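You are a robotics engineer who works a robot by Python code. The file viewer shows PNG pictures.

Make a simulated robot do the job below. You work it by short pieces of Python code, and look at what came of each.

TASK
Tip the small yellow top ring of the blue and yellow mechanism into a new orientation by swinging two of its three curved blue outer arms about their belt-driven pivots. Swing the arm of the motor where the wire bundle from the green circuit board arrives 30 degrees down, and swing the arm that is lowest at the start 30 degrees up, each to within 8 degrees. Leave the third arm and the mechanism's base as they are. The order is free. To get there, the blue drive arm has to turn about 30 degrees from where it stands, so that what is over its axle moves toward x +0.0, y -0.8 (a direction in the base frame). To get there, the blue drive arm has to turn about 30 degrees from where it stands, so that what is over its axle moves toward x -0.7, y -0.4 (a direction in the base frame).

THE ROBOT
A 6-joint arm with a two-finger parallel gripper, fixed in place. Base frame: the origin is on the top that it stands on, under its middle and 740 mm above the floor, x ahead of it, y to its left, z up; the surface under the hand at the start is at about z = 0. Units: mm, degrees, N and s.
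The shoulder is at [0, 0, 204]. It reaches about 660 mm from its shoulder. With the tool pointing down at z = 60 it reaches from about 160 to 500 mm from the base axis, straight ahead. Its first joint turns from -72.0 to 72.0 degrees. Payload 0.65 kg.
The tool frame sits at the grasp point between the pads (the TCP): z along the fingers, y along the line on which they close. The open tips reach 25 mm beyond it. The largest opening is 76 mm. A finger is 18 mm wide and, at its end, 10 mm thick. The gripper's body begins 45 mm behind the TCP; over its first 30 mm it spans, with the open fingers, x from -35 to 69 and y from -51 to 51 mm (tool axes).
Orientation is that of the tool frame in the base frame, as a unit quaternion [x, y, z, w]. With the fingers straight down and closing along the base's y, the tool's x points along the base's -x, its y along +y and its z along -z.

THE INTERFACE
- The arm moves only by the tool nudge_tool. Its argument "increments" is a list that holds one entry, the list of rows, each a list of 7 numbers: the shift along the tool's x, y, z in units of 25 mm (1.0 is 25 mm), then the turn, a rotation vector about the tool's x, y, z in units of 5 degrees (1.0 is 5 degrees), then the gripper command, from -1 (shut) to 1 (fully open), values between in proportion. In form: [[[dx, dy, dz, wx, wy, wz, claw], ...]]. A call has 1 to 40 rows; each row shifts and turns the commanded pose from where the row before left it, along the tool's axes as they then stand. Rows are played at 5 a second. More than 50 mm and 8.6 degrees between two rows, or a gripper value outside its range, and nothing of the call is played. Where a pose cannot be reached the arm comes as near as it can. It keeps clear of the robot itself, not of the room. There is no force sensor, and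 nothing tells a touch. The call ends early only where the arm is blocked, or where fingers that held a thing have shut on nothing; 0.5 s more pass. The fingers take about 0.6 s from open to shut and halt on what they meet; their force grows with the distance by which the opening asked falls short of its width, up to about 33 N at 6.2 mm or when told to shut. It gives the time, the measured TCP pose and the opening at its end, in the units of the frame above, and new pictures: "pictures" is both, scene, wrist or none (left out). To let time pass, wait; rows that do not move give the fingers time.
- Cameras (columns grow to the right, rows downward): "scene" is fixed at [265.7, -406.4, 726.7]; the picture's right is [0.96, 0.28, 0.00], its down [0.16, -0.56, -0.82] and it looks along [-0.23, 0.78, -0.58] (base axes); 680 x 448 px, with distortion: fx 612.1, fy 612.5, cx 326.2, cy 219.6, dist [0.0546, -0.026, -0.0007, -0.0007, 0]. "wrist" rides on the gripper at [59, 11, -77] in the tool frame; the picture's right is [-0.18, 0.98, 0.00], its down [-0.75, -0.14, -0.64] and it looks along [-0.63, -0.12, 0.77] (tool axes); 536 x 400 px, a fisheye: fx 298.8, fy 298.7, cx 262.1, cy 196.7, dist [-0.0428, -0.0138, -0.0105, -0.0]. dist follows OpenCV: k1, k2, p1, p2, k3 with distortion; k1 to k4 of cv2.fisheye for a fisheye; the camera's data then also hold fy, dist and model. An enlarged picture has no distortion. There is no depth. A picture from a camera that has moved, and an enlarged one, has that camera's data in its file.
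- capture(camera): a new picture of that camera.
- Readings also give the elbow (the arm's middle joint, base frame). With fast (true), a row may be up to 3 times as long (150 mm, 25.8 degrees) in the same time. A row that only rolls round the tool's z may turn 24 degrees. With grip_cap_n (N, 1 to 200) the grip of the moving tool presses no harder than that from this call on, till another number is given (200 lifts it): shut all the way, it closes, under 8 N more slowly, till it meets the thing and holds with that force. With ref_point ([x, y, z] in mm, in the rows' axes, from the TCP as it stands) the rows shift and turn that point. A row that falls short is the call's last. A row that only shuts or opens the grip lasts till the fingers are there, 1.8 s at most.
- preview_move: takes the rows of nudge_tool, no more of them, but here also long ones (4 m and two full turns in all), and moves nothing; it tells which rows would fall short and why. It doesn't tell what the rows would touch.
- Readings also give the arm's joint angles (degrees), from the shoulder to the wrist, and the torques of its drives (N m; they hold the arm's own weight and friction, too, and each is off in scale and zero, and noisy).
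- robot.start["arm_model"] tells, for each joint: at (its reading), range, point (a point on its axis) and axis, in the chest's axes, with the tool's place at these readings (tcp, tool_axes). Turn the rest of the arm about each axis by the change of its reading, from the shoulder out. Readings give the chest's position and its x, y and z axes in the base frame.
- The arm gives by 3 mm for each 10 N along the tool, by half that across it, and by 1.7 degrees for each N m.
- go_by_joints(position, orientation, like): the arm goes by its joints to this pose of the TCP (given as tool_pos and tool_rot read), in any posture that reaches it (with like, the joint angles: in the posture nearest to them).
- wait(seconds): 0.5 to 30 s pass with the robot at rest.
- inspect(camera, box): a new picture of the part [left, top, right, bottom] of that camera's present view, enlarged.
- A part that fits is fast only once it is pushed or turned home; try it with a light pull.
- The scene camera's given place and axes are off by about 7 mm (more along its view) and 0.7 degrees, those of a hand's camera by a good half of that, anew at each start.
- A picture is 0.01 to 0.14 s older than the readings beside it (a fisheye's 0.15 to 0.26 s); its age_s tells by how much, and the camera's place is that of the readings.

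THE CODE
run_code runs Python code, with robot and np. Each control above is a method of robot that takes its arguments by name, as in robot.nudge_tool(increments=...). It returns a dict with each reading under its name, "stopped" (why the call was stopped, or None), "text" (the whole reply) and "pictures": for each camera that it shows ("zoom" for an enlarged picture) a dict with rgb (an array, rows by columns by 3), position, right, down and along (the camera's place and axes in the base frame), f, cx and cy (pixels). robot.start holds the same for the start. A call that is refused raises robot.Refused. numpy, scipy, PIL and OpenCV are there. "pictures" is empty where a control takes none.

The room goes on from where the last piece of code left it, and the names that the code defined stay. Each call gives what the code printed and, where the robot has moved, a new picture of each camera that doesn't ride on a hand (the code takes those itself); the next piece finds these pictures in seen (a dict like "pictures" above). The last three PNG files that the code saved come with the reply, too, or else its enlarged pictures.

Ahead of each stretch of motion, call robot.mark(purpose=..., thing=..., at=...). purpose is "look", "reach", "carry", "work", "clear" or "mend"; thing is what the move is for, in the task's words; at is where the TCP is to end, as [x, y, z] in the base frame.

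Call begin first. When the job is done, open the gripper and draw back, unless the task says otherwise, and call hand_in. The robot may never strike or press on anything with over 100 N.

Request:
begin()

```text
The code runs in /workdir/runs/start0.
t: 0.0
tool_pos: [149.9, 161.9, 340.5]
tool_rot: [0.0, 1.0, 0.001, 0.0]
grip_width: 76.0
joint angles: [-47.2, -13.7, 0.0, 57.1, 0.0, 89.9, 47.2]
joint torques: [-0.33, -2.36, -0.01, -2.93, 0.05, 0.0, 0.02]
elbow: [-31.6, -33.1, 397.7]
chest position: [-0.4, 0.6, 204.1]
chest axes: [[1.0, -0.0002, 0.0], [0.0002, 1.0, 0.0], [0.0, 0.0, 1.0]]
at 0 s; pictures: scene
```

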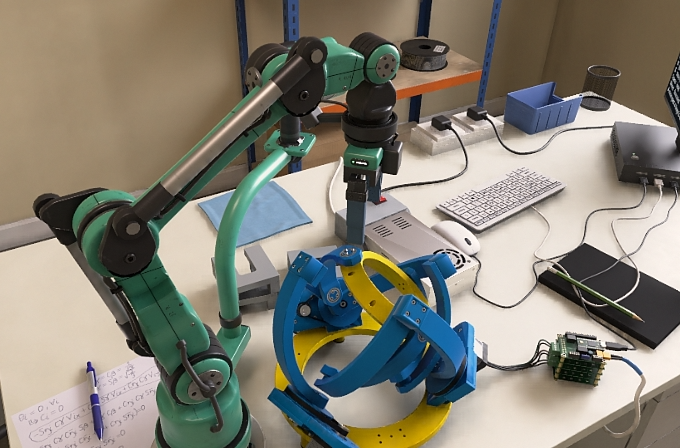

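```python
import json
from PIL import Image
print({k:(v if k!='pictures' else None) for k,v in robot.start.items()})
r=robot.inspect(camera="scene", box=[250,220,520,448])
Image.fromarray(r['pictures']['zoom']['rgb']).save('z0.png')
print({k:v for k,v in r['pictures']['zoom'].items() if k!='rgb'}, r['pictures']['zoom']['rgb'].shape)
z0=r['pictures']['zoom']
w=robot.capture(camera="wrist")
w0=w['pictures']['wrist']
Image.fromarray(w0['rgb']).save('w0.png')
print({k:v for k,v in w0.items() if k!='rgb'})
```

```text
{'stopped': None, 'text': 't: 0.0\ntool_pos: [149.9, 161.9, 340.5]\ntool_rot: [0.0, 1.0, 0.001, 0.0]\ngrip_width: 76.0\njoint angles: [-47.2, -13.7, 0.0, 57.1, 0.0, 89.9, 47.2]\njoint torques: [-0.33, -2.36, -0.01, -2.93, 0.05, 0.0, 0.02]\nelbow: [-31.6, -33.1, 397.7]\nchest position: [-0.4, 0.6, 204.1]\nchest axes: [[1.0, -0.0002, 0.0], [0.0002, 1.0, 0.0], [0.0, 0.0, 1.0]]', 't': 0.0, 'tool_pos': [149.9, 161.9, 340.5], 'tool_rot': [0.0, 1.0, 0.001, 0.0], 'grip_width': 76.0, 'joint angles': [-47.2, -13.7, 0.0, 57.1, 0.0, 89.9, 47.2], 'joint torques': [-0.33, -2.36, -0.01, -2.93, 0.05, 0.0, 0.02], 'elbow': [-31.6, -33.1, 397.7], 'chest position': [-0.4, 0.6, 204.1], 'chest axes': [[1.0, -0.0002, 0.0], [0.0002, 1.0, 0.0], [0.0, 0.0, 1.0]], 'pictures': None, 'arm_model': {'at': [-47.17, -13.73, 0.0, 57.14, 0.04, 89.93, 47.16], 'range': [[-69.0, 69.0], [-52.0, 84.0], [0.0, 0.0], [28.0, 167.0], [-164.0, 164.0], [-115.0, 115.0], [-172.0, 172.0]], 'point': [[0.0, 0.0, -104.0], [0.0, 0.0, 0.0], [-9.7, -10.4, 58.3], [-32.3, -34.8, 194.3], [81.9, 88.4, 302.8], [149.9, 161.8, 302.8], [149.9, 161.8, 243.8]], 'axis': [[0.0, 0.0, -1.0], [0.0, 0.0, 0.0], [0.0, 0.0, 0.0], [0.0, 0.0, 0.0], [0.6798, 0.7334, 0.0], [-0.7334, 0.6798, 0.0007], [0.0003, 0.0014, -1.0]], 'slides': [False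, False, False, False, False, False, False], 'tcp': [150.0, 162.0, 136.8], 'tool_axes': [[-1.0, -0.0002, -0.0003], [-0.0002, 1.0, 0.0014], [0.0003, 0.0014, -1.0]]}}
{'position': array([ 265.7, -406.4,  726.7]), 'right': array([0.9587, 0.2843, 0.    ]), 'down': array([ 0.1647, -0.5554, -0.8151]), 'along': array([-0.2318,  0.7814, -0.5793]), 'f': 1214.5, 'cx': 224.0, 'cy': -0.9, 'age_s': 0.102} (449, 680, 3)
{'position': array([ 89.5, 172.7, 418.2]), 'right': array([0.1834, 0.983 , 0.0018]), 'down': array([ 0.7527, -0.1416,  0.6429]), 'along': array([ 0.6322, -0.1165, -0.766 ]), 'f': 298.8, 'cx': 262.1, 'cy': 196.7, 'fy': 298.7, 'dist': array([-0.0428, -0.0138, -0.0105, -0.    ]), 'model': 'fisheye', 'age_s': 0.166}
at 0 s; pictures: z0.png, w0.png
```

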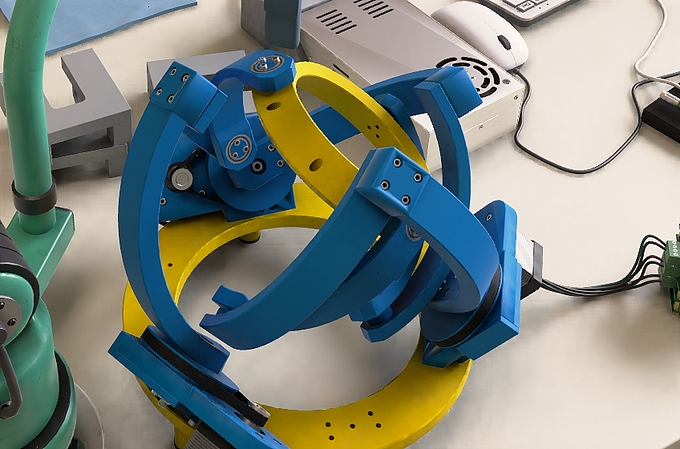

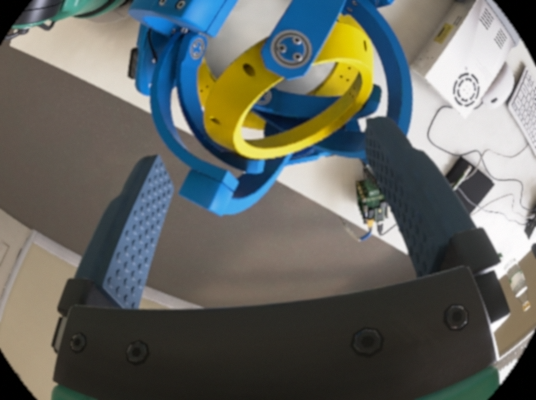

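```python
def zoom(cam,box,name):
    r=robot.inspect(camera=cam, box=box)
    z=r['pictures']['zoom']
    Image.fromarray(z['rgb']).save(name+'.png')
    print(name,{k:v for k,v in z.items() if k!='rgb'}, z['rgb'].shape)
    return z
z1=zoom('scene',[370,270,530,420],'z1')
z2=zoom('scene',[255,235,405,345],'z2')
z3=zoom('scene',[255,340,415,448],'z3')
```

```text
z1 {'position': array([ 265.7, -406.4,  726.7]), 'right': array([0.9587, 0.2843, 0.    ]), 'down': array([ 0.1647, -0.5554, -0.8151]), 'along': array([-0.2318,  0.7814, -0.5793]), 'f': 1843.4, 'cx': -31.1, 'cy': -151.1, 'age_s': 0.102} (449, 680, 3)
z2 {'position': array([ 265.7, -406.4,  726.7]), 'right': array([0.9587, 0.2843, 0.    ]), 'down': array([ 0.1647, -0.5554, -0.8151]), 'along': array([-0.2318,  0.7814, -0.5793]), 'f': 2505.0, 'cx': 324.3, 'cy': -63.1, 'age_s': 0.102} (449, 680, 3)
z3 {'position': array([ 265.7, -406.4,  726.7]), 'right': array([0.9587, 0.2843, 0.    ]), 'down': array([ 0.1647, -0.5554, -0.8151]), 'along': array([-0.2318,  0.7814, -0.5793]), 'f': 2572.9, 'cx': 302.9, 'cy': -504.5, 'age_s': 0.102} (449, 680, 3)
at 0 s; pictures: z1.png, z2.png, z3.png
```

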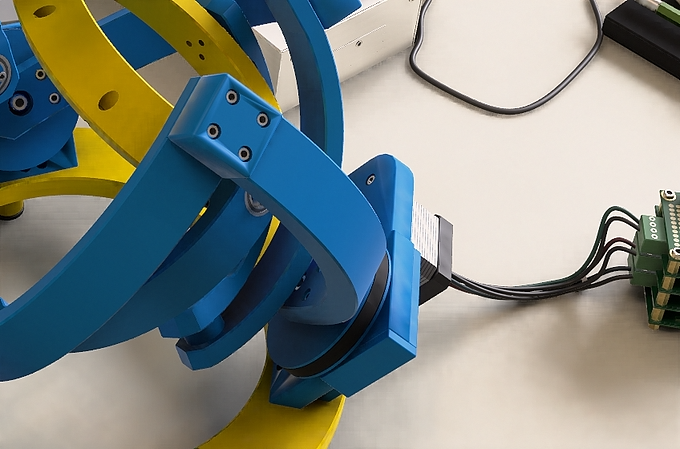

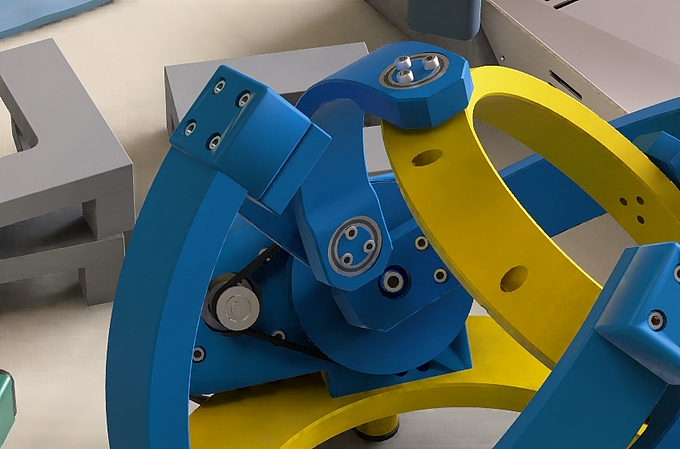

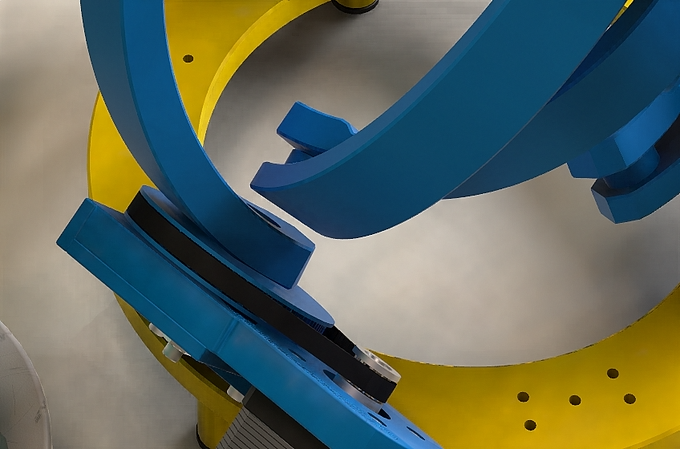

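```python
w1=zoom('wrist',[110,0,430,230],'w1')
w2=zoom('wrist',[110,0,290,230],'w2')
w3=zoom('wrist',[250,0,430,200],'w3')
```

```text
w1 {'position': array([ 89.5, 172.7, 418.2]), 'right': array([0.1834, 0.983 , 0.0018]), 'down': array([ 0.7527, -0.1416,  0.6429]), 'along': array([ 0.6322, -0.1165, -0.766 ]), 'f': 342.1, 'cx': 248.7, 'cy': 414.1, 'age_s': 0.166} (536, 536, 3)
w2 {'position': array([ 89.5, 172.7, 418.2]), 'right': array([0.1834, 0.983 , 0.0018]), 'down': array([ 0.7527, -0.1416,  0.6429]), 'along': array([ 0.6322, -0.1165, -0.766 ]), 'f': 502.9, 'cx': 422.1, 'cy': 473.0, 'age_s': 0.166} (536, 536, 3)
w3 {'position': array([ 89.5, 172.7, 418.2]), 'right': array([0.1834, 0.983 , 0.0018]), 'down': array([ 0.7527, -0.1416,  0.6429]), 'along': array([ 0.6322, -0.1165, -0.766 ]), 'f': 538.1, 'cx': 55.1, 'cy': 529.1, 'age_s': 0.166} (536, 536, 3)
at 0 s; pictures: w1.png, w2.png, w3.png
```

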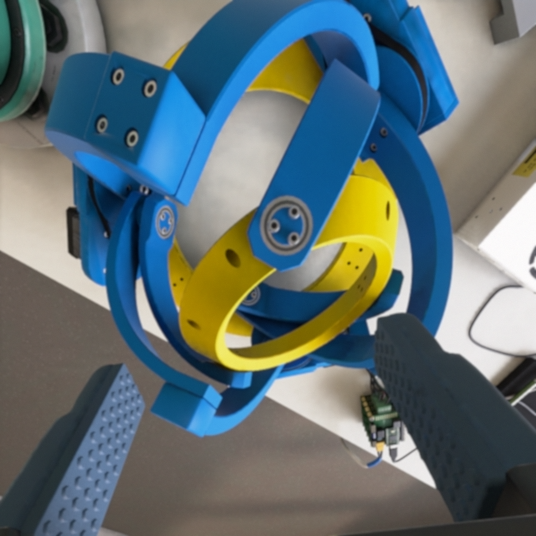

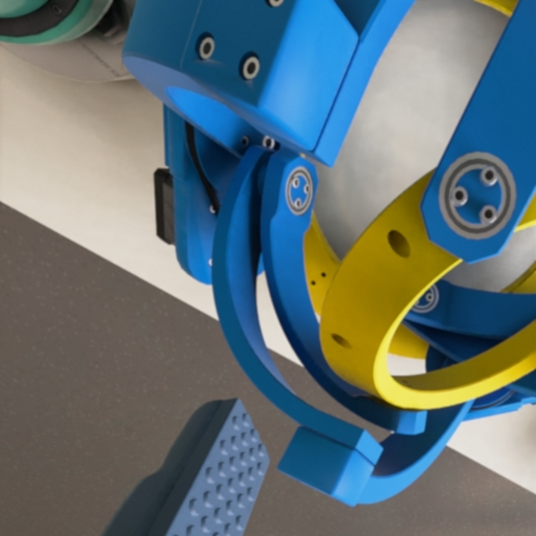

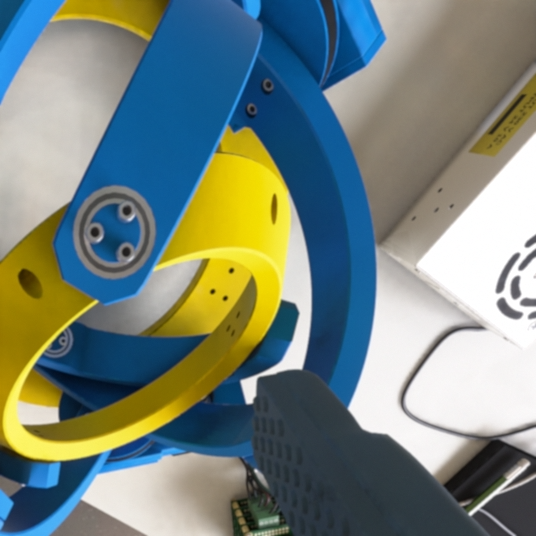

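```python
import cv2
from scipy.spatial.transform import Rotation as Rot
from scipy.optimize import least_squares
np.set_printoptions(precision=2,suppress=True)
def ray(c,u,v):
    if 'dist' in c and c.get('model')=='fisheye':
        K=np.array([[c['f'],0,c['cx']],[0,c.get('fy',c['f']),c['cy']],[0,0,1.]])
        x,y=cv2.fisheye.undistortPoints(np.array([[[u,v]]],float),K,np.array(c['dist'],float))[0,0]
    elif 'dist' in c:
        K=np.array([[c['f'],0,c['cx']],[0,c.get('fy',c['f']),c['cy']],[0,0,1.]])
        x,y=cv2.undistortPoints(np.array([[[u,v]]],float),K,np.array(c['dist'],float))[0,0]
    else:
        x,y=(u-c['cx'])/c['f'],(v-c['cy'])/c['f']
    d=x*np.array(c['right'])+y*np.array(c['down'])+np.array(c['along'])
    return np.array(c['position'],float),d/np.linalg.norm(d)
def proj(c,P):
    P=np.atleast_2d(P)-np.array(c['position'])
    X=np.stack([P@np.array(c['right']),P@np.array(c['down']),P@np.array(c['along'])],1)
    K=np.array([[c['f'],0,c['cx']],[0,c.get('fy',c['f']),c['cy']],[0,0,1.]])
    if 'dist' in c and c.get('model')=='fisheye':
        return cv2.fisheye.projectPoints(X[None],np.zeros(3),np.zeros(3),K,np.array(c['dist'],float))[0][0]
    if 'dist' in c:
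        return cv2.projectPoints(X,np.zeros(3),np.zeros(3),K,np.array(c['dist'],float))[0][:,0]
    return np.stack([X[:,0]/X[:,2]*c['f']+c['cx'],X[:,1]/X[:,2]*c['f']+c['cy']],1)
def tri(*obs):
    A=np.zeros((3,3));b=np.zeros(3);rs=[ray(c,*p) for c,p in obs]
    for o,d in rs:
        M=np.eye(3)-np.outer(d,d);A+=M;b+=M@o
    P=np.linalg.solve(A,b)
    return P,[round(float(np.linalg.norm(np.cross(P-o,d))),1) for o,d in rs]
S=[(219,87),(244,99),(190,128),(214,142)]
W=[(118,76),(150,88),(102,125),(132,138)]
for s in S:
    for w_ in W:
        print(s,w_,tri((z2,s),(w1,w_)))
print(tri((z2,(414,70)),(w1,(286,225))))
z4=zoom('scene',[380,285,450,340],'z4')
z5=zoom('scene',[400,240,480,300],'z5')
z6=zoom('scene',[280,240,380,320],'z6')
```

```text
(219, 87) (118, 76) (array([ 71.27, 134.64, 265.07]), [1.6, 1.6])
(219, 87) (150, 88) (array([ 72.05, 141.73, 259.08]), [1.5, 1.5])
(219, 87) (102, 125) (array([ 78.33, 125.71, 272.81]), [2.1, 2.1])
(219, 87) (132, 138) (array([ 79.79, 131.75, 268.21]), [5.5, 5.5])
(244, 99) (118, 76) (array([ 74.82, 134.8 , 262.24]), [5.6, 5.6])
(244, 99) (150, 88) (array([ 75.59, 142.06, 255.82]), [2.4, 2.4])
(244, 99) (102, 125) (array([ 81.85, 125.77, 269.81]), [1.7, 1.7])
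(244, 99) (132, 138) (array([ 83.34, 131.95, 264.81]), [1.7, 1.7])
(190, 128) (118, 76) (array([ 66.45, 130.36, 250.98]), [1.4, 1.4])
(190, 128) (150, 88) (array([ 67.29, 138.03, 244.51]), [4.9, 4.9])
(190, 128) (102, 125) (array([ 74.3 , 120.65, 259.98]), [5.4, 5.4])
(190, 128) (132, 138) (array([ 75.9 , 127.16, 255.1 ]), [9.2, 9.2])
(214, 142) (118, 76) (array([ 69.81, 130.38, 247.34]), [2.5, 2.5])
(214, 142) (150, 88) (array([ 70.65, 138.25, 240.36]), [1.1, 1.1])
(214, 142) (102, 125) (array([ 77.68, 120.53, 256.24]), [1.7, 1.7])
(214, 142) (132, 138) (array([ 79.3 , 127.21, 250.9 ]), [5.5, 5.5])
(array([122.79, 182.04, 247.46]), [2.8, 2.8])
z4 {'position': array([ 265.7, -406.4,  726.7]), 'right': array([0.96, 0.28, 0.  ]), 'down': array([ 0.16, -0.56, -0.82]), 'along': array([-0.23,  0.78, -0.58]), 'f': 5010.1, 'cx': -385.5, 'cy': -533.8, 'age_s': 0.102} (449, 680, 3)
z5 {'position': array([ 265.7, -406.4,  726.7]), 'right': array([0.96, 0.28, 0.  ]), 'down': array([ 0.16, -0.56, -0.82]), 'along': array([-0.23,  0.78, -0.58]), 'f': 4588.0, 'cx': -511.1, 'cy': -152.7, 'age_s': 0.102} (449, 680, 3)
z6 {'position': array([ 265.7, -406.4,  726.7]), 'right': array([0.96, 0.28, 0.  ]), 'down': array([ 0.16, -0.56, -0.82]), 'along': array([-0.23,  0.78, -0.58]), 'f': 3442.2, 'cx': 318.5, 'cy': -114.6, 'age_s': 0.102} (449, 680, 3)
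at 0 s; pictures: z4.png, z5.png, z6.png
```

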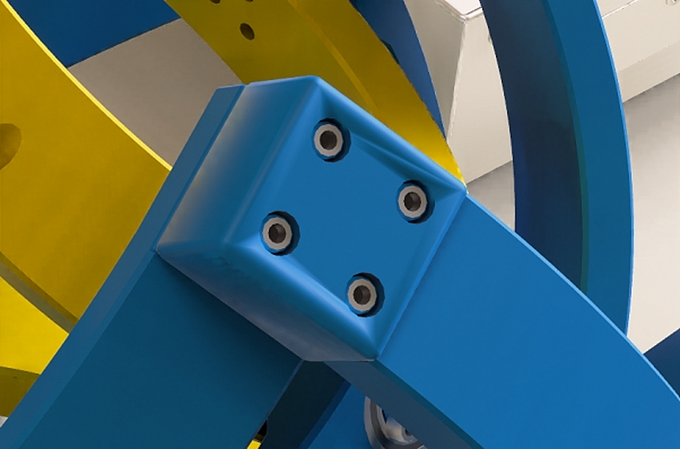

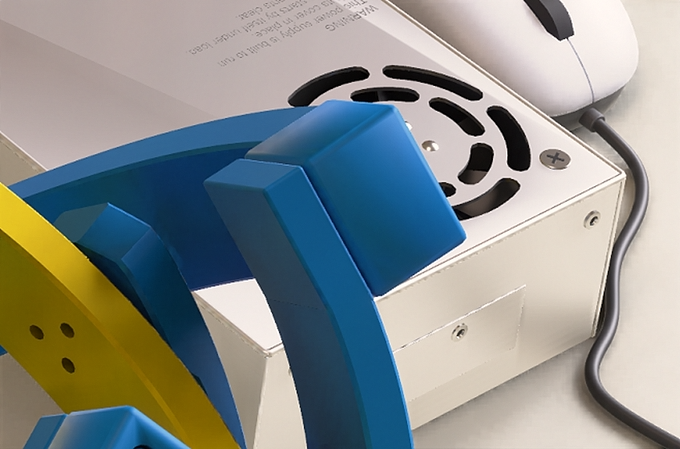

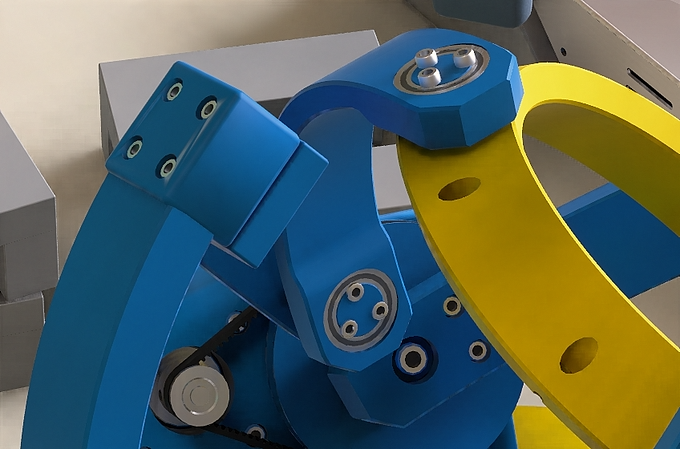

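```python
def axes(k,yaw=0,tilt=np.degrees(np.arccos(1/np.sqrt(3)))):
    az=np.radians(120*k+yaw); t=np.radians(tilt)
    h=np.array([np.cos(az),np.sin(az),0])
    a=h*np.sin(t)-np.array([0,0,1])*np.cos(t)   # outward to the motor
    up=h*np.cos(t)+np.array([0,0,1])*np.sin(t)
    return a,up,np.cross(a,up)
def frame(k,th,yaw=0,tilt=54.7356):
    a,up,s=axes(k,yaw,tilt); th=np.radians(th)
    r=up*np.cos(th)+s*np.sin(th)
    return a,r,np.cross(a,r)
C0=np.array([150,163,162.])
def onplane(c,uv,P0,n):
    o,d=ray(c,*uv); return o+d*((P0-o)@n)/(d@n)
for k,c,uv in [(0,z4,(345,217)),(2,z2,(217,114)),(1,z5,(400,190)),(0,w1,(180,420))]:
    a,up,s=axes(k)
    P=onplane(c,uv,C0,a); print(k,P,np.linalg.norm(P-C0),np.degrees(np.arctan2((P-C0)@s,(P-C0)@up)))
    o,d=ray(c,*uv); b=(C0-o)@d; h=126**2-np.sum((o+b*d-C0)**2)
    if h>0:
        for sg in(-1,1):
            P=o+d*(b+sg*np.sqrt(h)); print('   sph',P,(P-C0)@a,np.degrees(np.arctan2((P-C0)@s,(P-C0)@up)))
w4=zoom('wrist',[125,0,245,60],'w4')
w5=zoom('wrist',[170,140,290,230],'w5')
w6=zoom('wrist',[250,10,340,100],'w6')
```

```text
0 [221.15  82.93 262.62] 146.9643062814986 33.01193253754028
   sph [219.58 100.22 246.23] 8.182094013673977 29.953096378392797
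   sph [205.36 256.42  98.09] 82.09738619695212 -102.21388656554461
2 [ 82.13 106.55 279.12] 146.6586770359517 12.023210064732185
   sph [ 72.99 132.11 256.82] -1.462789374845754 24.000854695798218
   sph [ 40.39 223.22 177.33] -6.677960228379838 83.58955414961066
1 [241.78 247.72 200.86] 130.81752735897842 68.66240561255961
   sph [243.38 204.08 235.95] -51.767732542581726 61.98139968137715
   sph [242.41 230.52 214.7 ] -20.409387026055178 66.23364987071656
0 [218.19 105.78 258.43] 131.23575903195584 25.848876639670483
w4 {'position': array([ 89.5, 172.7, 418.2]), 'right': array([0.18, 0.98, 0.  ]), 'down': array([ 0.75, -0.14,  0.64]), 'along': array([ 0.63, -0.12, -0.77]), 'f': 939.0, 'cx': 594.4, 'cy': 928.8, 'age_s': 0.166} (536, 536, 3)
w5 {'position': array([ 89.5, 172.7, 418.2]), 'right': array([0.18, 0.98, 0.  ]), 'down': array([ 0.75, -0.14,  0.64]), 'along': array([ 0.63, -0.12, -0.77]), 'f': 1277.2, 'cx': 414.2, 'cy': 321.2, 'age_s': 0.166} (536, 536, 3)
w6 {'position': array([ 89.5, 172.7, 418.2]), 'right': array([0.18, 0.98, 0.  ]), 'down': array([ 0.75, -0.14,  0.64]), 'along': array([ 0.63, -0.12, -0.77]), 'f': 1241.7, 'cx': 98.5, 'cy': 954.7, 'age_s': 0.166} (536, 536, 3)
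at 0 s; pictures: w4.png, w5.png, w6.png
```

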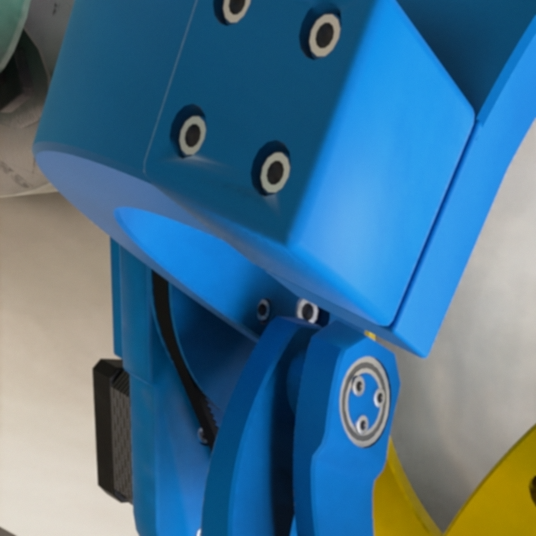

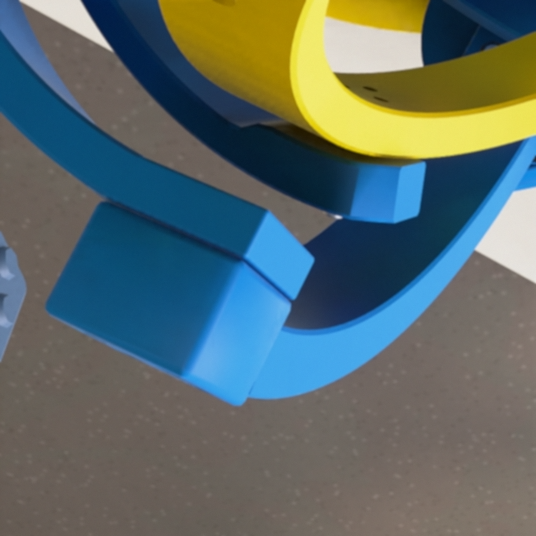

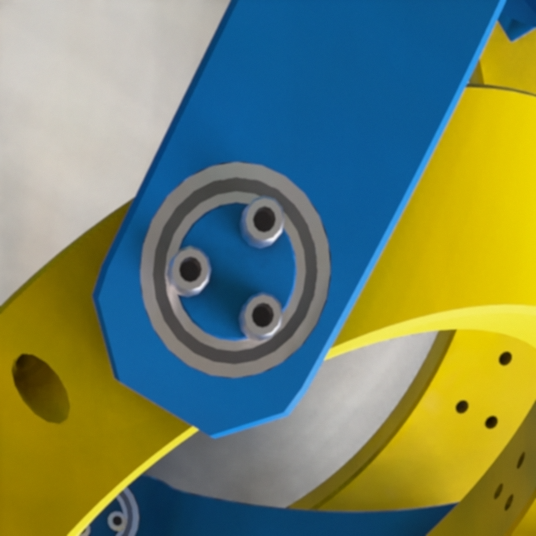

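```python
# obs: (camera, group, arm key, feature, uv)
OBS=[]
def add(c,g,key,lst):
    for f,uv in lst: OBS.append((c,g,key,f,uv))
add(z4,'s','A0',[(('s',-1,-1),(329,139)),(('s',-1,1),(412,201)),(('s',1,-1),(277,233)),(('s',1,1),(362,294)),
 (('o',-1,-1),(316,75)),(('o',-1,1),(467,190)),(('o',1,1),(376,361)),(('o',1,-1),(222,245)),(('i',1,-1),(155,250)),(('i',-1,-1),(247,84)),(('i',1,1),(305,361)),(('j',-1,-1),(219,88))])
add(w5,'w','A0',[(('o',1,-1),(44,311)),(('o',-1,-1),(183,377)),(('o',-1,1),(241,408)),(('i',1,-1),(103,201)),(('i',-1,-1),(245,260)),(('i',-1,1),(293,301)),(('j',-1,-1),(267,209)),(('j',-1,1),(314,257))])
add(z6,'s','C0',[(('s',1,-1),(173,92)),(('s',-1,-1),(208,108)),(('s',1,1),(133,150)),(('s',-1,1),(167,167)),
 (('o',1,-1),(178,60)),(('o',-1,-1),(240,93)),(('o',-1,1),(165,202)),(('o',1,1),(105,167)),(('i',-1,-1),(300,139)),(('i',-1,1),(228,247)),(('j',-1,-1),(328,163)),(('j',-1,1),(255,267))])
add(w4,'w','C0',[(('s',1,-1),(323,34)),(('s',1,1),(232,3)),(('s',-1,1),(191,134)),(('s',-1,-1),(274,172)),(('o',-1,-1),(290,247)),(('o',-1,1),(144,177)),(('i',-1,-1),(388,327)),(('i',1,-1),(476,120)),(('j',-1,-1),(426,358))])
add(z5,'s','B0',[(('o',-1,-1),(395,105)),(('o',1,-1),(467,238)),(('i',1,-1),(378,297)),(('i',-1,-1),(302,166)),(('i',-1,1),(244,156)),(('o',-1,1),(330,99)),(('j',-1,-1),(263,191)),(('j',-1,1),(205,181))])
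add(z6,'s','B0',[(('ax',),(412,358))])
add(w4,'w','C0',[(('ax',),(308,311))])
add(z6,'s','C0',[(('d',),(360,309))])
add(w4,'w','A0',[(('d',),(365,402))])
P0=dict(cx=150,cy=163,cz=162,yaw=0,tilt=54.7356,Ro=127,Rs=126,Ri=105,Rj=97,hw=13,ht=13,hs=7.5,a0=0,dax=105,Rd=82,phd=90,A0=27,B0=68,C0=24)
for g in 'sw':
    for i in range(6): P0[g+str(i)]=0.
KI={'A':0,'B':1,'C':2}
def camc(c,g,p):
    c=dict(c); M=np.array([c['right'],c['down'],c['along']]).T
    c['position']=np.array(c['position'])+M@np.array([p[g+str(i)] for i in range(3)])
    M=M@Rot.from_rotvec(np.radians([p[g+str(i)] for i in range(3,6)])).as_matrix()
    c['right'],c['down'],c['along']=M.T
    return c
def feat(key,f,p):
    a,r,t=frame(KI[key[0]],p[key],p['yaw'],p['tilt']); C=np.array([p['cx'],p['cy'],p['cz']])
    if f[0]=='s': return C+r*p['Rs']+t*f[1]*p['hs']+a*(f[2]*p['hs']+p['a0'])
    if f[0] in 'oij': return C+r*p['R'+f[0]]+t*f[1]*p['ht']+a*(f[2]*p['hw']+p['a0'])
    if f[0]=='ax': return C+a*p['dax']
    if f[0]=='d': ph=np.radians(p['phd']); return C+p['Rd']*(r*np.cos(ph)+t*np.sin(ph))
def fit(P0,verbose=True,fixtilt=False):
    keys=list(P0)
    def res(x,full=False):
        p=dict(zip(keys,x)); R=[]
        for c,g,key,f,uv in OBS:
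            cc=camc(c,g,p); X=feat(key,f,p)
            e=(proj(cc,X)[0]-uv)/c['f']*np.linalg.norm(X-cc['position'])
            R+=list(e/(0.25 if f[0] in('s','ax','d') else 0.6))
            if full: print(g,key,f,e)
        R+=[p['s0']/4,p['s1']/4,p['s2']/7]+[p['s%d'%i]/0.45 for i in(3,4,5)]
        R+=[p['w0']/2.3,p['w1']/2.3,p['w2']/3.5]+[p['w%d'%i]/0.3 for i in(3,4,5)]
        R+=[p['yaw']/3,(p['tilt']-54.7356)/(0.01 if fixtilt else 2),p['a0']/3]
        return np.array(R)
    s=least_squares(res,[P0[k] for k in keys],loss='soft_l1')
    sd=np.sqrt(np.diag(np.linalg.inv(s.jac.T@s.jac)))
    if verbose: res(s.x,True)
    print({k:(round(float(v),2),round(float(e),2)) for k,v,e in zip(keys,s.x,sd)},s.cost)
    return dict(zip(keys,s.x))
PF=fit(P0)
```

```text
s A0 ('s', -1, -1) [-0.04  0.08]
s A0 ('s', -1, 1) [ 0.08 -0.02]
s A0 ('s', 1, -1) [ 0.08 -0.02]
s A0 ('s', 1, 1) [0.05 0.03]
s A0 ('o', -1, -1) [-0.25  0.17]
s A0 ('o', -1, 1) [-0.05 -0.29]
s A0 ('o', 1, 1) [-0.06 -0.38]
s A0 ('o', 1, -1) [-0.21  0.18]
s A0 ('i', 1, -1) [-0.12 -0.01]
s A0 ('i', -1, -1) [-0.1   0.04]
s A0 ('i', 1, 1) [ 0.09 -0.3 ]
s A0 ('j', -1, -1) [-0.25 -0.03]
w A0 ('o', 1, -1) [ 0.12 -0.46]
w A0 ('o', -1, -1) [ 0.38 -0.31]
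w A0 ('o', -1, 1) [ 0.15 -0.51]
w A0 ('i', 1, -1) [-0.15 -0.34]
w A0 ('i', -1, -1) [-0.32  0.14]
w A0 ('i', -1, 1) [-0.14  0.47]
w A0 ('j', -1, -1) [0.18 0.34]
w A0 ('j', -1, 1) [0.04 0.42]
s C0 ('s', 1, -1) [ 0.06 -0.18]
s C0 ('s', -1, -1) [-0.13  0.2 ]
s C0 ('s', 1, 1) [ 0.08 -0.29]
s C0 ('s', -1, 1) [-0.01  0.11]
s C0 ('o', 1, -1) [-0.35  0.22]
s C0 ('o', -1, -1) [-0.19 -0.06]
s C0 ('o', -1, 1) [-0.03 -0.34]
s C0 ('o', 1, 1) [-0.2 -0.4]
s C0 ('i', -1, -1) [0.26 0.5 ]
s C0 ('i', -1, 1) [0.09 0.15]
s C0 ('j', -1, -1) [ 0.05 -0.11]
s C0 ('j', -1, 1) [0.23 0.28]
w C0 ('s', 1, -1) [-0.09  0.14]
w C0 ('s', 1, 1) [ 0.57 -0.23]
w C0 ('s', -1, 1) [-0.03  0.18]
w C0 ('s', -1, -1) [-0.16  0.04]
w C0 ('o', -1, -1) [-0.05 -0.51]
w C0 ('o', -1, 1) [-0.13 -0.68]
w C0 ('i', -1, -1) [0.28 0.23]
w C0 ('i', 1, -1) [ 0.01 -0.37]
w C0 ('j', -1, -1) [-0.08  0.15]
s B0 ('o', -1, -1) [-0.02  0.16]
s B0 ('o', 1, -1) [-0.05 -0.08]
s B0 ('i', 1, -1) [-0.17 -0.11]
s B0 ('i', -1, -1) [ 0.45 -0.31]
s B0 ('i', -1, 1) [-0.26  0.1 ]
s B0 ('o', -1, 1) [0.09 0.19]
s B0 ('j', -1, -1) [ 0.19 -0.11]
s B0 ('j', -1, 1) [-0.31  0.15]
s B0 ('ax',) [0.12 0.05]
w C0 ('ax',) [-0.07  0.06]
s C0 ('d',) [-0.08  0.01]
w A0 ('d',) [ 0.05 -0.02]
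{'cx': (156.91, 3.0), 'cy': (171.55, 2.62), 'cz': (165.38, 5.02), 'yaw': (3.2, 0.32), 'tilt': (54.73, 0.16), 'Ro': (132.14, 1.56), 'Rs': (132.33, 1.57), 'Ri': (112.02, 1.35), 'Rj': (103.09, 1.26), 'hw': (13.68, 0.21), 'ht': (13.68, 0.2), 'hs': (7.5, 0.1), 'a0': (-0.08, 0.47), 'dax': (119.56, 1.65), 'Rd': (84.45, 1.17), 'phd': (90.11, 0.3), 'A0': (34.07, 0.29), 'B0': (69.23, 0.32), 'C0': (23.35, 0.27), 's0': (0.22, 3.05), 's1': (-6.31, 4.12), 's2': (-0.03, 6.97), 's3': (-0.06, 0.16), 's4': (0.38, 0.22), 's5': (-0.27, 0.19), 'w0': (-0.63, 2.37), 'w1': (-0.42, 2.26), 'w2': (2.36, 3.98), 'w3': (-0.1, 0.22), 'w4': (-0.04, 0.26), 'w5': (-0.05, 0.24)} 12.662556104949871
at 0 s; pictures: none, as the robot has not moved
```

```python
z7=zoom('scene',[130,230,330,448],'z7')
z8=zoom('scene',[220,20,440,260],'z8')
w7=zoom('wrist',[0,0,170,110],'w7')
```

```text
z7 {'position': array([ 265.7, -406.4,  726.7]), 'right': array([0.96, 0.28, 0.  ]), 'down': array([ 0.16, -0.56, -0.82]), 'along': array([-0.23,  0.78, -0.58]), 'f': 1269.8, 'cx': 538.3, 'cy': -21.6, 'age_s': 0.102} (449, 680, 3)
z8 {'position': array([ 265.7, -406.4,  726.7]), 'right': array([0.96, 0.28, 0.  ]), 'down': array([ 0.16, -0.56, -0.82]), 'along': array([-0.23,  0.78, -0.58]), 'f': 1151.8, 'cx': 332.8, 'cy': 372.9, 'age_s': 0.102} (449, 680, 3)
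w7 {'position': array([ 89.5, 172.7, 418.2]), 'right': array([0.18, 0.98, 0.  ]), 'down': array([ 0.75, -0.14,  0.64]), 'along': array([ 0.63, -0.12, -0.77]), 'f': 292.5, 'cx': 627.0, 'cy': 627.0, 'age_s': 0.166} (536, 536, 3)
at 0 s; pictures: z7.png, z8.png, w7.png
```

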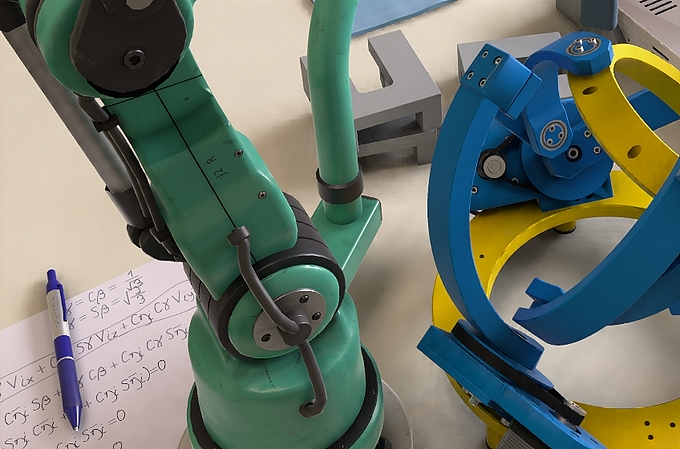

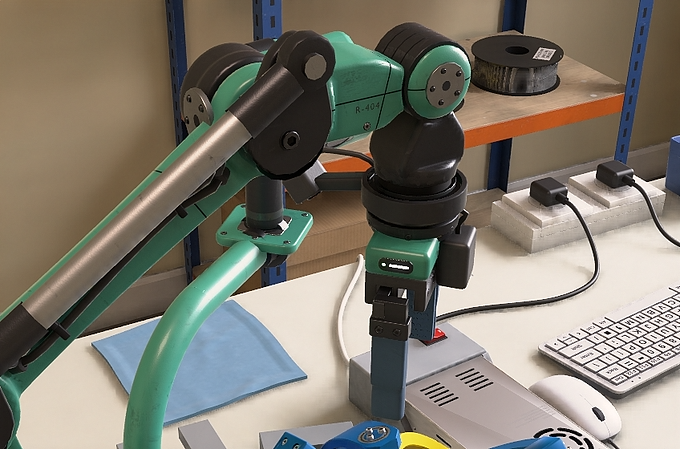

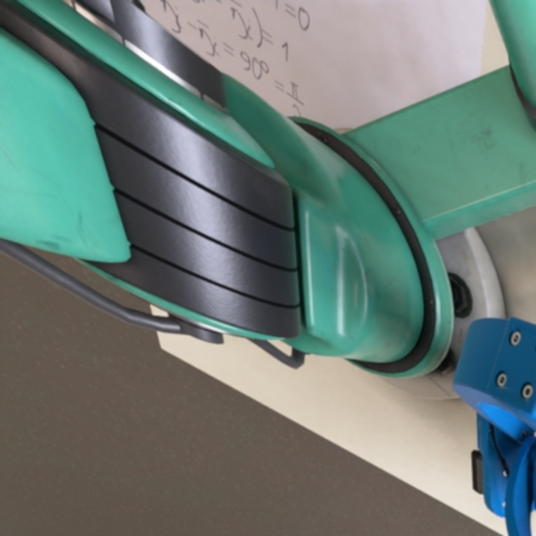

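```python
from scipy.spatial.transform import Slerp
def Cof(p): return np.array([p['cx'],p['cy'],p['cz']])
def gpose(p,k,th,beta,at,rt,back=0):
    a,r,t=frame(k,th,p['yaw'],p['tilt']); b=np.radians(beta)
    z=a*np.sin(b)-r*np.cos(b); y=-t; x=np.cross(y,z)
    return Cof(p)+a*at+r*rt-z*(25+back), Rot.from_matrix(np.array([x,y,z]).T)
def cloud(p,ths):
    out={}
    for k,th in enumerate(ths):
        a,r,t=frame(k,th,p['yaw'],p['tilt']); pts=[]
        W=np.linspace(-13.7,13.7,9)
        for ph in np.radians(np.arange(6,100,1.5)):
            for R in(p['Ro']-12,p['Ro']-6,p['Ro']+.7):
                for w_ in W: pts.append(R*(r*np.cos(ph)+a*np.sin(ph))+t*w_)
        for R in np.linspace(p['Rj'],p['Ro'],9):
            for u in W:
                for v in W: pts.append(r*R+a*u+t*v)
        for ph in np.radians(np.arange(7,100,1.5)):
            for R in(p['Rj'],p['Ri']+.8):
                for w_ in W: pts.append(R*(r*np.cos(ph)+t*np.sin(ph))+a*w_)
        out['ABC'[k]]=np.array(pts)+Cof(p)
    v=np.random.RandomState(0).randn(6000,3); out['core']=Cof(p)+98*v/np.linalg.norm(v,axis=1)[:,None]
    return out
def boxd(X,lo,hi):
    d=np.maximum(np.array(lo)-X,X-np.array(hi))
    return (np.linalg.norm(np.maximum(d,0),axis=1)+np.minimum(d.max(1),0)).min()
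def clear(pose,cl,op):
    o={}
    for n,P in cl.items():
        X=pose[1].inv().apply(P-pose[0])
        f=min(boxd(X,[-9,op/2,-45],[9,op/2+13,25]),boxd(X,[-9,-op/2-13,-45],[9,-op/2,25]))
        b=min(boxd(X,[-35,-51,-75],[69,51,-45]),boxd(X,[-40,-51,-190],[80,51,-75]))
        o[n]=(round(float(f),1),round(float(b)))
    return o
def rows_of(cur,poses,ops):
    p,R=cur; rows=[]
    if np.isscalar(ops): ops=[ops]*len(poses)
    for (q,S_),op in zip(poses,ops):
        rows.append([float(v) for v in list(R.inv().apply(q-p)/25)+list(np.degrees((R.inv()*S_).as_rotvec())/5)+[op/38-1]]); p,R=q,S_
    return rows
def pose_of(r): return np.array(r['tool_pos'],float),Rot.from_quat(r['tool_rot'])
def prof(n,ramp=0.25):
    u=np.linspace(0,1,2001); v=np.minimum(1,np.minimum(u,1-u)/ramp); s=np.cumsum(v); s=(s-s[0])/(s[-1]-s[0])
    return np.interp(np.arange(1,n+1)/n,u,s)
def bez(P,s):
    P=[np.array(q,float) for q in P]
    while len(P)>1: P=[a*(1-s)+b*s for a,b in zip(P[:-1],P[1:])]
    return P[0]
def curve(cur,ctrl,end,n,r0=0.,r1=1.):
    sl=Slerp([0,1],Rot.concatenate([cur[1],end[1]]))
    return [(bez([cur[0]]+ctrl+[end[0]],s),sl(float(np.clip((s-r0)/(r1-r0),0,1)))) for s in prof(n)]
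cur=pose_of(robot.start)
GB=(60,12,124); GA=(22,3,119)
preB=gpose(PF,1,PF['B0'],*GB,back=48)
print(preB[0],np.degrees((cur[1].inv()*preB[1]).magnitude()))
path1=curve(cur,[cur[0]+[70,35,-5],preB[0]-preB[1].apply([0,0,25])+[-10,0,15]],preB,15)
cl=cloud(PF,[PF['A0'],PF['B0'],PF['C0']])
for q in path1: print(q[0],clear(q,cl,76))
for back in(30,15,0): print(back,clear(gpose(PF,1,PF['B0'],*GB,back=back),cl,52))
for d in(0,15,30): print('B',d,clear(gpose(PF,1,PF['B0']-d,*GB),cloud(PF,[PF['A0'],PF['B0']-d,PF['C0']]),40))
for d in(0,15,30): print('A',d,clear(gpose(PF,0,PF['A0']+d,*GA),cloud(PF,[PF['A0']+d,PF['B0']-30,PF['C0']]),40))
full=path1+[gpose(PF,1,PF['B0']-d,*GB) for d in(0,10,20,30)]+[gpose(PF,1,PF['B0']-30,*GB,back=55),gpose(PF,0,PF['A0'],*GA,back=45)]+[gpose(PF,0,PF['A0']+d,*GA) for d in(0,10,20,30)]+[gpose(PF,0,PF['A0']+30,*GA,back=70)]
r=robot.preview_move(increments=[rows_of(cur,full,76)]); print(r)
```

```text
[287.37 246.24 241.43] 82.49210374730013
[152.41 163.16 340.3 ] {'A': (71.4, 119), 'B': (122.2, 177), 'C': (63.8, 109), 'core': (55.3, 122)}
[159.92 166.95 339.4 ] {'A': (63.4, 114), 'B': (119.2, 175), 'C': (69.1, 108), 'core': (55.5, 121)}
[172.44 173.35 337.02] {'A': (51.4, 107), 'B': (114.2, 170), 'C': (77.5, 108), 'core': (50.5, 119)}
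[189.63 182.33 332.05] {'A': (41.3, 100), 'B': (105.8, 162), 'C': (88.8, 109), 'core': (44.3, 114)}
[207.67 192.01 324.81] {'A': (40.1, 92), 'B': (96.7, 153), 'C': (103.4, 114), 'core': (39.3, 107)}
[224.8  201.48 316.02] {'A': (46.6, 82), 'B': (86.8, 142), 'C': (119.9, 123), 'core': (36.8, 100)}
[240.64 210.56 306.04] {'A': (56.0, 70), 'B': (76.6, 132), 'C': (137.1, 133), 'core': (36.8, 92)}
[254.82 219.04 295.25] {'A': (64.6, 62), 'B': (67.5, 124), 'C': (154.1, 142), 'core': (39.1, 87)}
[266.95 226.75 284.04] {'A': (71.6, 61), 'B': (57.1, 116), 'C': (164.5, 151), 'core': (43.0, 83)}
[276.68 233.49 272.77] {'A': (77.2, 62), 'B': (47.9, 110), 'C': (170.5, 158), 'core': (47.6, 82)}
[283.61 239.08 261.83] {'A': (81.3, 63), 'B': (41.5, 104), 'C': (173.9, 163), 'core': (50.6, 81)}
[287.21 243.05 252.34] {'A': (83.8, 64), 'B': (37.0, 99), 'C': (173.8, 166), 'core': (52.4, 80)}
[287.96 245.11 246.05] {'A': (84.7, 65), 'B': (34.5, 95), 'C': (172.2, 168), 'core': (52.3, 79)}
[287.62 246.01 242.55] {'A': (84.9, 65), 'B': (33.0, 92), 'C': (170.6, 169), 'core': (51.7, 78)}
[287.37 246.24 241.43] {'A': (84.9, 64), 'B': (32.6, 92), 'C': (170.0, 170), 'core': (51.2, 77)}
30 {'A': (87.7, 52), 'B': (12.8, 74), 'C': (166.8, 155), 'core': (37.0, 60)}
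15 {'A': (86.0, 44), 'B': (12.3, 59), 'C': (160.6, 144), 'core': (28.6, 46)}
0 {'A': (84.3, 39), 'B': (6.3, 44), 'C': (146.5, 134), 'core': (21.4, 31)}
B 0 {'A': (88.9, 39), 'B': (5.2, 44), 'C': (146.5, 134), 'core': (20.3, 31)}
B 15 {'A': (116.5, 59), 'B': (5.2, 44), 'C': (137.5, 113), 'core': (20.3, 32)}
B 30 {'A': (124.5, 66), 'B': (5.2, 44), 'C': (114.4, 91), 'core': (20.2, 31)}
A 0 {'A': (4.8, 52), 'B': (105.4, 147), 'C': (107.5, 100), 'core': (19.7, 81)}
A 15 {'A': (4.8, 52), 'B': (130.0, 172), 'C': (106.5, 99), 'core': (19.5, 81)}
A 30 {'A': (4.8, 52), 'B': (142.9, 195), 'C': (85.7, 84), 'core': (19.5, 81)}
{'stopped': None, 'text': 'would fall short: row 12, 13, 14, 15, 16, 17, 26 (row 12: joint 5 at its end (1 is at the shoulder); short by 5.0 mm and 3.0 degrees; no clear posture reaches the last pose from here; it does with the tool turned by [4.0, -8.0, -12.0] degrees about the base axes)', 'would fall short': 'row 12, 13, 14, 15, 16, 17, 26 (row 12: joint 5 at its end (1 is at the shoulder); short by 5.0 mm and 3.0 degrees; no clear posture reaches the last pose from here; it does with the tool turned by [4.0, -8.0, -12.0] degrees about the base axes)', 'pictures': {}}
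at 0 s; pictures: scene
```

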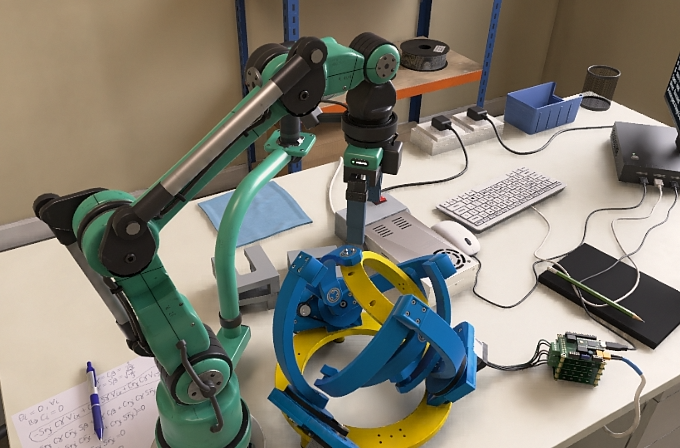

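```python
def ik(pose):
    p,R=pose; M=R.as_matrix(); z=M[:,2]; w=p-166*z-np.array([0,0,204]); az=np.arctan2(w[1],w[0])
    u=np.array([np.cos(az),np.sin(az),0]); v=np.array([-u[1],u[0],0]); h=np.hypot(w[0],w[1])-100; d=np.hypot(h,w[2])
    m=np.arctan2(h,w[2]); e=np.arccos(min(1,d/400)); q4=np.arctan2(z@v,-z[2]); q5=np.arccos(z@u)
    v2=v*np.cos(q4)+np.array([0,0,1])*np.sin(q4); q6=np.arctan2(z@np.cross(v2,M[:,1]),v2@M[:,1])
    return np.degrees([-az,m-e,m+e,q4,q5,q6]).round(0)
print(ik(cur))
def ringfk(p,ths,R0=None,th0=(45,45,45)):
    V=np.array([frame(k,45,p['yaw'],p['tilt'])[1] for k in range(3)]); x=np.zeros(3) if R0 is None else R0
    for s in np.linspace(0,1,10)[1:]:
        T=np.array([frame(k,th0[k]+(ths[k]-th0[k])*s,p['yaw'],p['tilt'])[2] for k in range(3)])
        x=least_squares(lambda x:(Rot.from_rotvec(x).apply(V)*T).sum(1),x).x
    Vn=Rot.from_rotvec(x).apply(V)
    return Vn,T,np.linalg.det(np.cross(Vn,T))
def cloud2(p,ths):
    o=cloud(p,ths); V,T,det=ringfk(p,ths); pts=[]
    for v,t in zip(V,T):
        n=np.cross(v,t)
        for ph in np.radians(np.arange(-10,101,2)):
            for w_ in np.linspace(-14,14,7): pts.append(96*(v*np.cos(ph)+t*np.sin(ph))+n*w_)
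    n=V.sum(0)/np.sqrt(3); e1=np.cross(n,V[0]); e1/=np.linalg.norm(e1); e2=np.cross(n,e1)
    for ph in np.radians(np.arange(0,360,3)):
        for la in np.radians([45,54.7,64.5]): pts.append(83*(n*np.cos(la)+np.sin(la)*(e1*np.cos(ph)+e2*np.sin(ph))))
    o['core']=np.array(pts)+Cof(p); return o
def overlay(c,g,p,cl,name,sc=1):
    im=cv2.resize(np.ascontiguousarray(c['rgb']),None,fx=sc,fy=sc,interpolation=cv2.INTER_CUBIC); cc=camc(c,g,p)
    for n,col in zip(cl,[(255,0,0),(0,255,0),(255,0,255),(255,128,0)]):
        for u,v in proj(cc,cl[n]):
            u,v=int(round((u+.5)*sc-.5)),int(round((v+.5)*sc-.5))
            if 0<=u<im.shape[1] and 0<=v<im.shape[0]: im[v,u]=col
    Image.fromarray(im).save(name+'.png')
A0,B0,Cc0=PF['A0'],PF['B0'],PF['C0']
overlay(z0,'s',PF,cloud2(PF,[A0,B0,Cc0]),'o0')
for ths in([A0,B0,Cc0],[A0+30,B0,Cc0],[A0,B0-30,Cc0],[A0+30,B0-30,Cc0]):
    V,T,det=ringfk(PF,ths); print(np.array(ths),det,V.sum(0)/3**.5,[np.degrees(np.arccos(V[i]@T[j])).round() for i in range(3) for j in range(3) if i!=j],[np.degrees(np.arccos(T[i]@T[(i+1)%3])).round() for i in range(3)])
flip=lambda q:(q[0],q[1]*Rot.from_rotvec([0,0,np.pi]))
for An in(A0,A0+30):
  for d in(0,30):
    cl=cloud2(PF,[An,B0-d,Cc0])
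    for beta in(74,78,82):
        for back in(0,45):
            q=gpose(PF,1,B0-d,beta,10,124,back)
            print(round(An),d,beta,back,ik(q),clear(q,cl,50),'| flip',clear(flip(q),cl,50))
```

```text
[-47. -14.  57.   0.  90.  47.]
[34.07 69.23 23.35] -0.8034366659850698 [0.55 0.31 0.77] [np.float64(70.0), np.float64(169.0), np.float64(155.0), np.float64(79.0), np.float64(115.0), np.float64(160.0)] [np.float64(66.0), np.float64(110.0), np.float64(100.0)]
[64.07 69.23 23.35] -0.8505936795576869 [ 0.46 -0.21  0.86] [np.float64(69.0), np.float64(161.0), np.float64(155.0), np.float64(109.0), np.float64(115.0), np.float64(159.0)] [np.float64(67.0), np.float64(110.0), np.float64(72.0)]
[34.07 39.23 23.35] -0.9149203011839314 [0.22 0.01 0.98] [np.float64(68.0), np.float64(170.0), np.float64(174.0), np.float64(80.0), np.float64(84.0), np.float64(158.0)] [np.float64(96.0), np.float64(112.0), np.float64(100.0)]
[64.07 39.23 23.35] -0.8617626087677636 [ 0.22 -0.47  0.85] [np.float64(67.0), np.float64(162.0), np.float64(174.0), np.float64(108.0), np.float64(84.0), np.float64(157.0)] [np.float64(95.0), np.float64(112.0), np.float64(72.0)]
34 0 74 0 [-26.  31. 107.  47. 110. -26.] {'A': (80.0, 14), 'B': (5.4, 45), 'C': (145.8, 111), 'core': (26.9, 26)} | flip {'A': (80.0, 50), 'B': (5.4, 45), 'C': (145.8, 140), 'core': (26.9, 53)}
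34 0 74 45 [-22.  34.  97.  46. 113. -30.] {'A': (80.0, 31), 'B': (23.0, 90), 'C': (161.3, 138), 'core': (55.5, 57)} | flip {'A': (80.0, 60), 'B': (23.0, 90), 'C': (161.3, 163), 'core': (55.5, 80)}
34 0 78 0 [-25.  28. 109.  49. 107. -27.] {'A': (75.8, 6), 'B': (5.4, 45), 'C': (145.3, 105), 'core': (26.4, 20)} | flip {'A': (75.8, 43), 'B': (5.4, 45), 'C': (145.3, 135), 'core': (26.4, 48)}
34 0 78 45 [-21.  30. 100.  48. 111. -30.] {'A': (75.8, 22), 'B': (23.1, 90), 'C': (158.3, 130), 'core': (52.6, 49)} | flip {'A': (75.8, 52), 'B': (23.1, 90), 'C': (158.3, 155), 'core': (52.6, 72)}
34 0 82 0 [-24.  25. 111.  51. 104. -27.] {'A': (71.4, 0), 'B': (5.4, 45), 'C': (144.9, 99), 'core': (26.1, 15)} | flip {'A': (71.4, 36), 'B': (5.4, 45), 'C': (144.9, 130), 'core': (26.1, 43)}
34 0 82 45 [-19.  26. 103.  50. 108. -30.] {'A': (69.7, 12), 'B': (23.3, 90), 'C': (155.3, 121), 'core': (49.6, 40)} | flip {'A': (69.7, 43), 'B': (23.3, 90), 'C': (155.3, 147), 'core': (49.6, 65)}
34 30 74 0 [-32.  11.  97.  42. 101. -53.] {'A': (108.7, 38), 'B': (5.4, 45), 'C': (110.8, 71), 'core': (21.9, 34)} | flip {'A': (108.7, 78), 'B': (5.4, 45), 'C': (110.8, 96), 'core': (21.9, 53)}
34 30 74 45 [-27.  14.  87.  41. 104. -56.] {'A': (108.3, 50), 'B': (23.0, 90), 'C': (117.7, 103), 'core': (49.0, 65)} | flip {'A': (108.3, 84), 'B': (23.0, 90), 'C': (117.7, 122), 'core': (49.0, 90)}
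34 30 78 0 [-31.   9.  99.  45.  99. -53.] {'A': (104.0, 31), 'B': (5.4, 45), 'C': (110.6, 65), 'core': (21.8, 27)} | flip {'A': (104.0, 71), 'B': (5.4, 45), 'C': (110.6, 91), 'core': (21.8, 48)}
34 30 78 45 [-26.  11.  89.  44. 103. -57.] {'A': (102.5, 42), 'B': (23.1, 90), 'C': (114.8, 96), 'core': (47.1, 56)} | flip {'A': (102.5, 76), 'B': (23.1, 90), 'C': (114.8, 115), 'core': (47.1, 84)}
34 30 82 0 [-29.   7. 101.  48.  98. -54.] {'A': (99.4, 23), 'B': (5.4, 45), 'C': (110.5, 60), 'core': (21.7, 21)} | flip {'A': (99.4, 63), 'B': (5.4, 45), 'C': (110.5, 86), 'core': (21.7, 43)}
34 30 82 45 [-24.   8.  92.  48. 102. -58.] {'A': (95.2, 31), 'B': (23.3, 90), 'C': (112.0, 88), 'core': (45.1, 47)} | flip {'A': (95.2, 66), 'B': (23.3, 90), 'C': (112.0, 108), 'core': (45.1, 76)}
64 0 74 0 [-26.  31. 107.  47. 110. -26.] {'A': (79.7, 63), 'B': (5.4, 45), 'C': (145.8, 111), 'core': (23.7, 31)} | flip {'A': (79.7, 86), 'B': (5.4, 45), 'C': (145.8, 140), 'core': (23.7, 39)}
64 0 74 45 [-22.  34.  97.  46. 113. -30.] {'A': (99.1, 83), 'B': (23.0, 90), 'C': (161.3, 138), 'core': (38.7, 73)} | flip {'A': (99.1, 108), 'B': (23.0, 90), 'C': (161.3, 163), 'core': (38.7, 83)}
64 0 78 0 [-25.  28. 109.  49. 107. -27.] {'A': (79.6, 58), 'B': (5.4, 45), 'C': (145.3, 105), 'core': (23.2, 24)} | flip {'A': (79.6, 81), 'B': (5.4, 45), 'C': (145.3, 135), 'core': (23.2, 35)}
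64 0 78 45 [-21.  30. 100.  48. 111. -30.] {'A': (97.0, 74), 'B': (23.1, 90), 'C': (158.3, 130), 'core': (35.7, 66)} | flip {'A': (97.0, 100), 'B': (23.1, 90), 'C': (158.3, 155), 'core': (35.7, 80)}
64 0 82 0 [-24.  25. 111.  51. 104. -27.] {'A': (79.5, 51), 'B': (5.4, 45), 'C': (144.9, 99), 'core': (22.6, 18)} | flip {'A': (79.5, 77), 'B': (5.4, 45), 'C': (144.9, 130), 'core': (22.6, 32)}
64 0 82 45 [-19.  26. 103.  50. 108. -30.] {'A': (94.8, 65), 'B': (23.3, 90), 'C': (155.3, 121), 'core': (32.6, 59)} | flip {'A': (94.8, 93), 'B': (23.3, 90), 'C': (155.3, 147), 'core': (32.6, 74)}
64 30 74 0 [-32.  11.  97.  42. 101. -53.] {'A': (136.0, 94), 'B': (5.4, 45), 'C': (110.8, 71), 'core': (30.3, 25)} | flip {'A': (136.0, 132), 'B': (5.4, 45), 'C': (110.8, 96), 'core': (30.3, 32)}
64 30 74 45 [-27.  14.  87.  41. 104. -56.] {'A': (153.9, 110), 'B': (23.0, 90), 'C': (117.7, 103), 'core': (38.3, 70)} | flip {'A': (153.9, 142), 'B': (23.0, 90), 'C': (117.7, 122), 'core': (38.3, 73)}
64 30 78 0 [-31.   9.  99.  45.  99. -53.] {'A': (135.8, 86), 'B': (5.4, 45), 'C': (110.6, 65), 'core': (28.8, 21)} | flip {'A': (135.8, 125), 'B': (5.4, 45), 'C': (110.6, 91), 'core': (28.8, 27)}
64 30 78 45 [-26.  11.  89.  44. 103. -57.] {'A': (151.5, 101), 'B': (23.1, 90), 'C': (114.8, 96), 'core': (35.5, 65)} | flip {'A': (151.5, 133), 'B': (23.1, 90), 'C': (114.8, 115), 'core': (35.5, 68)}
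64 30 82 0 [-29.   7. 101.  48.  98. -54.] {'A': (135.7, 78), 'B': (5.4, 45), 'C': (110.5, 60), 'core': (27.0, 16)} | flip {'A': (135.7, 118), 'B': (5.4, 45), 'C': (110.5, 86), 'core': (27.0, 22)}
64 30 82 45 [-24.   8.  92.  48. 102. -58.] {'A': (148.7, 92), 'B': (23.3, 90), 'C': (112.0, 88), 'core': (32.6, 58)} | flip {'A': (148.7, 125), 'B': (23.3, 90), 'C': (112.0, 108), 'core': (32.6, 64)}
at 0 s; pictures: o0.png
```

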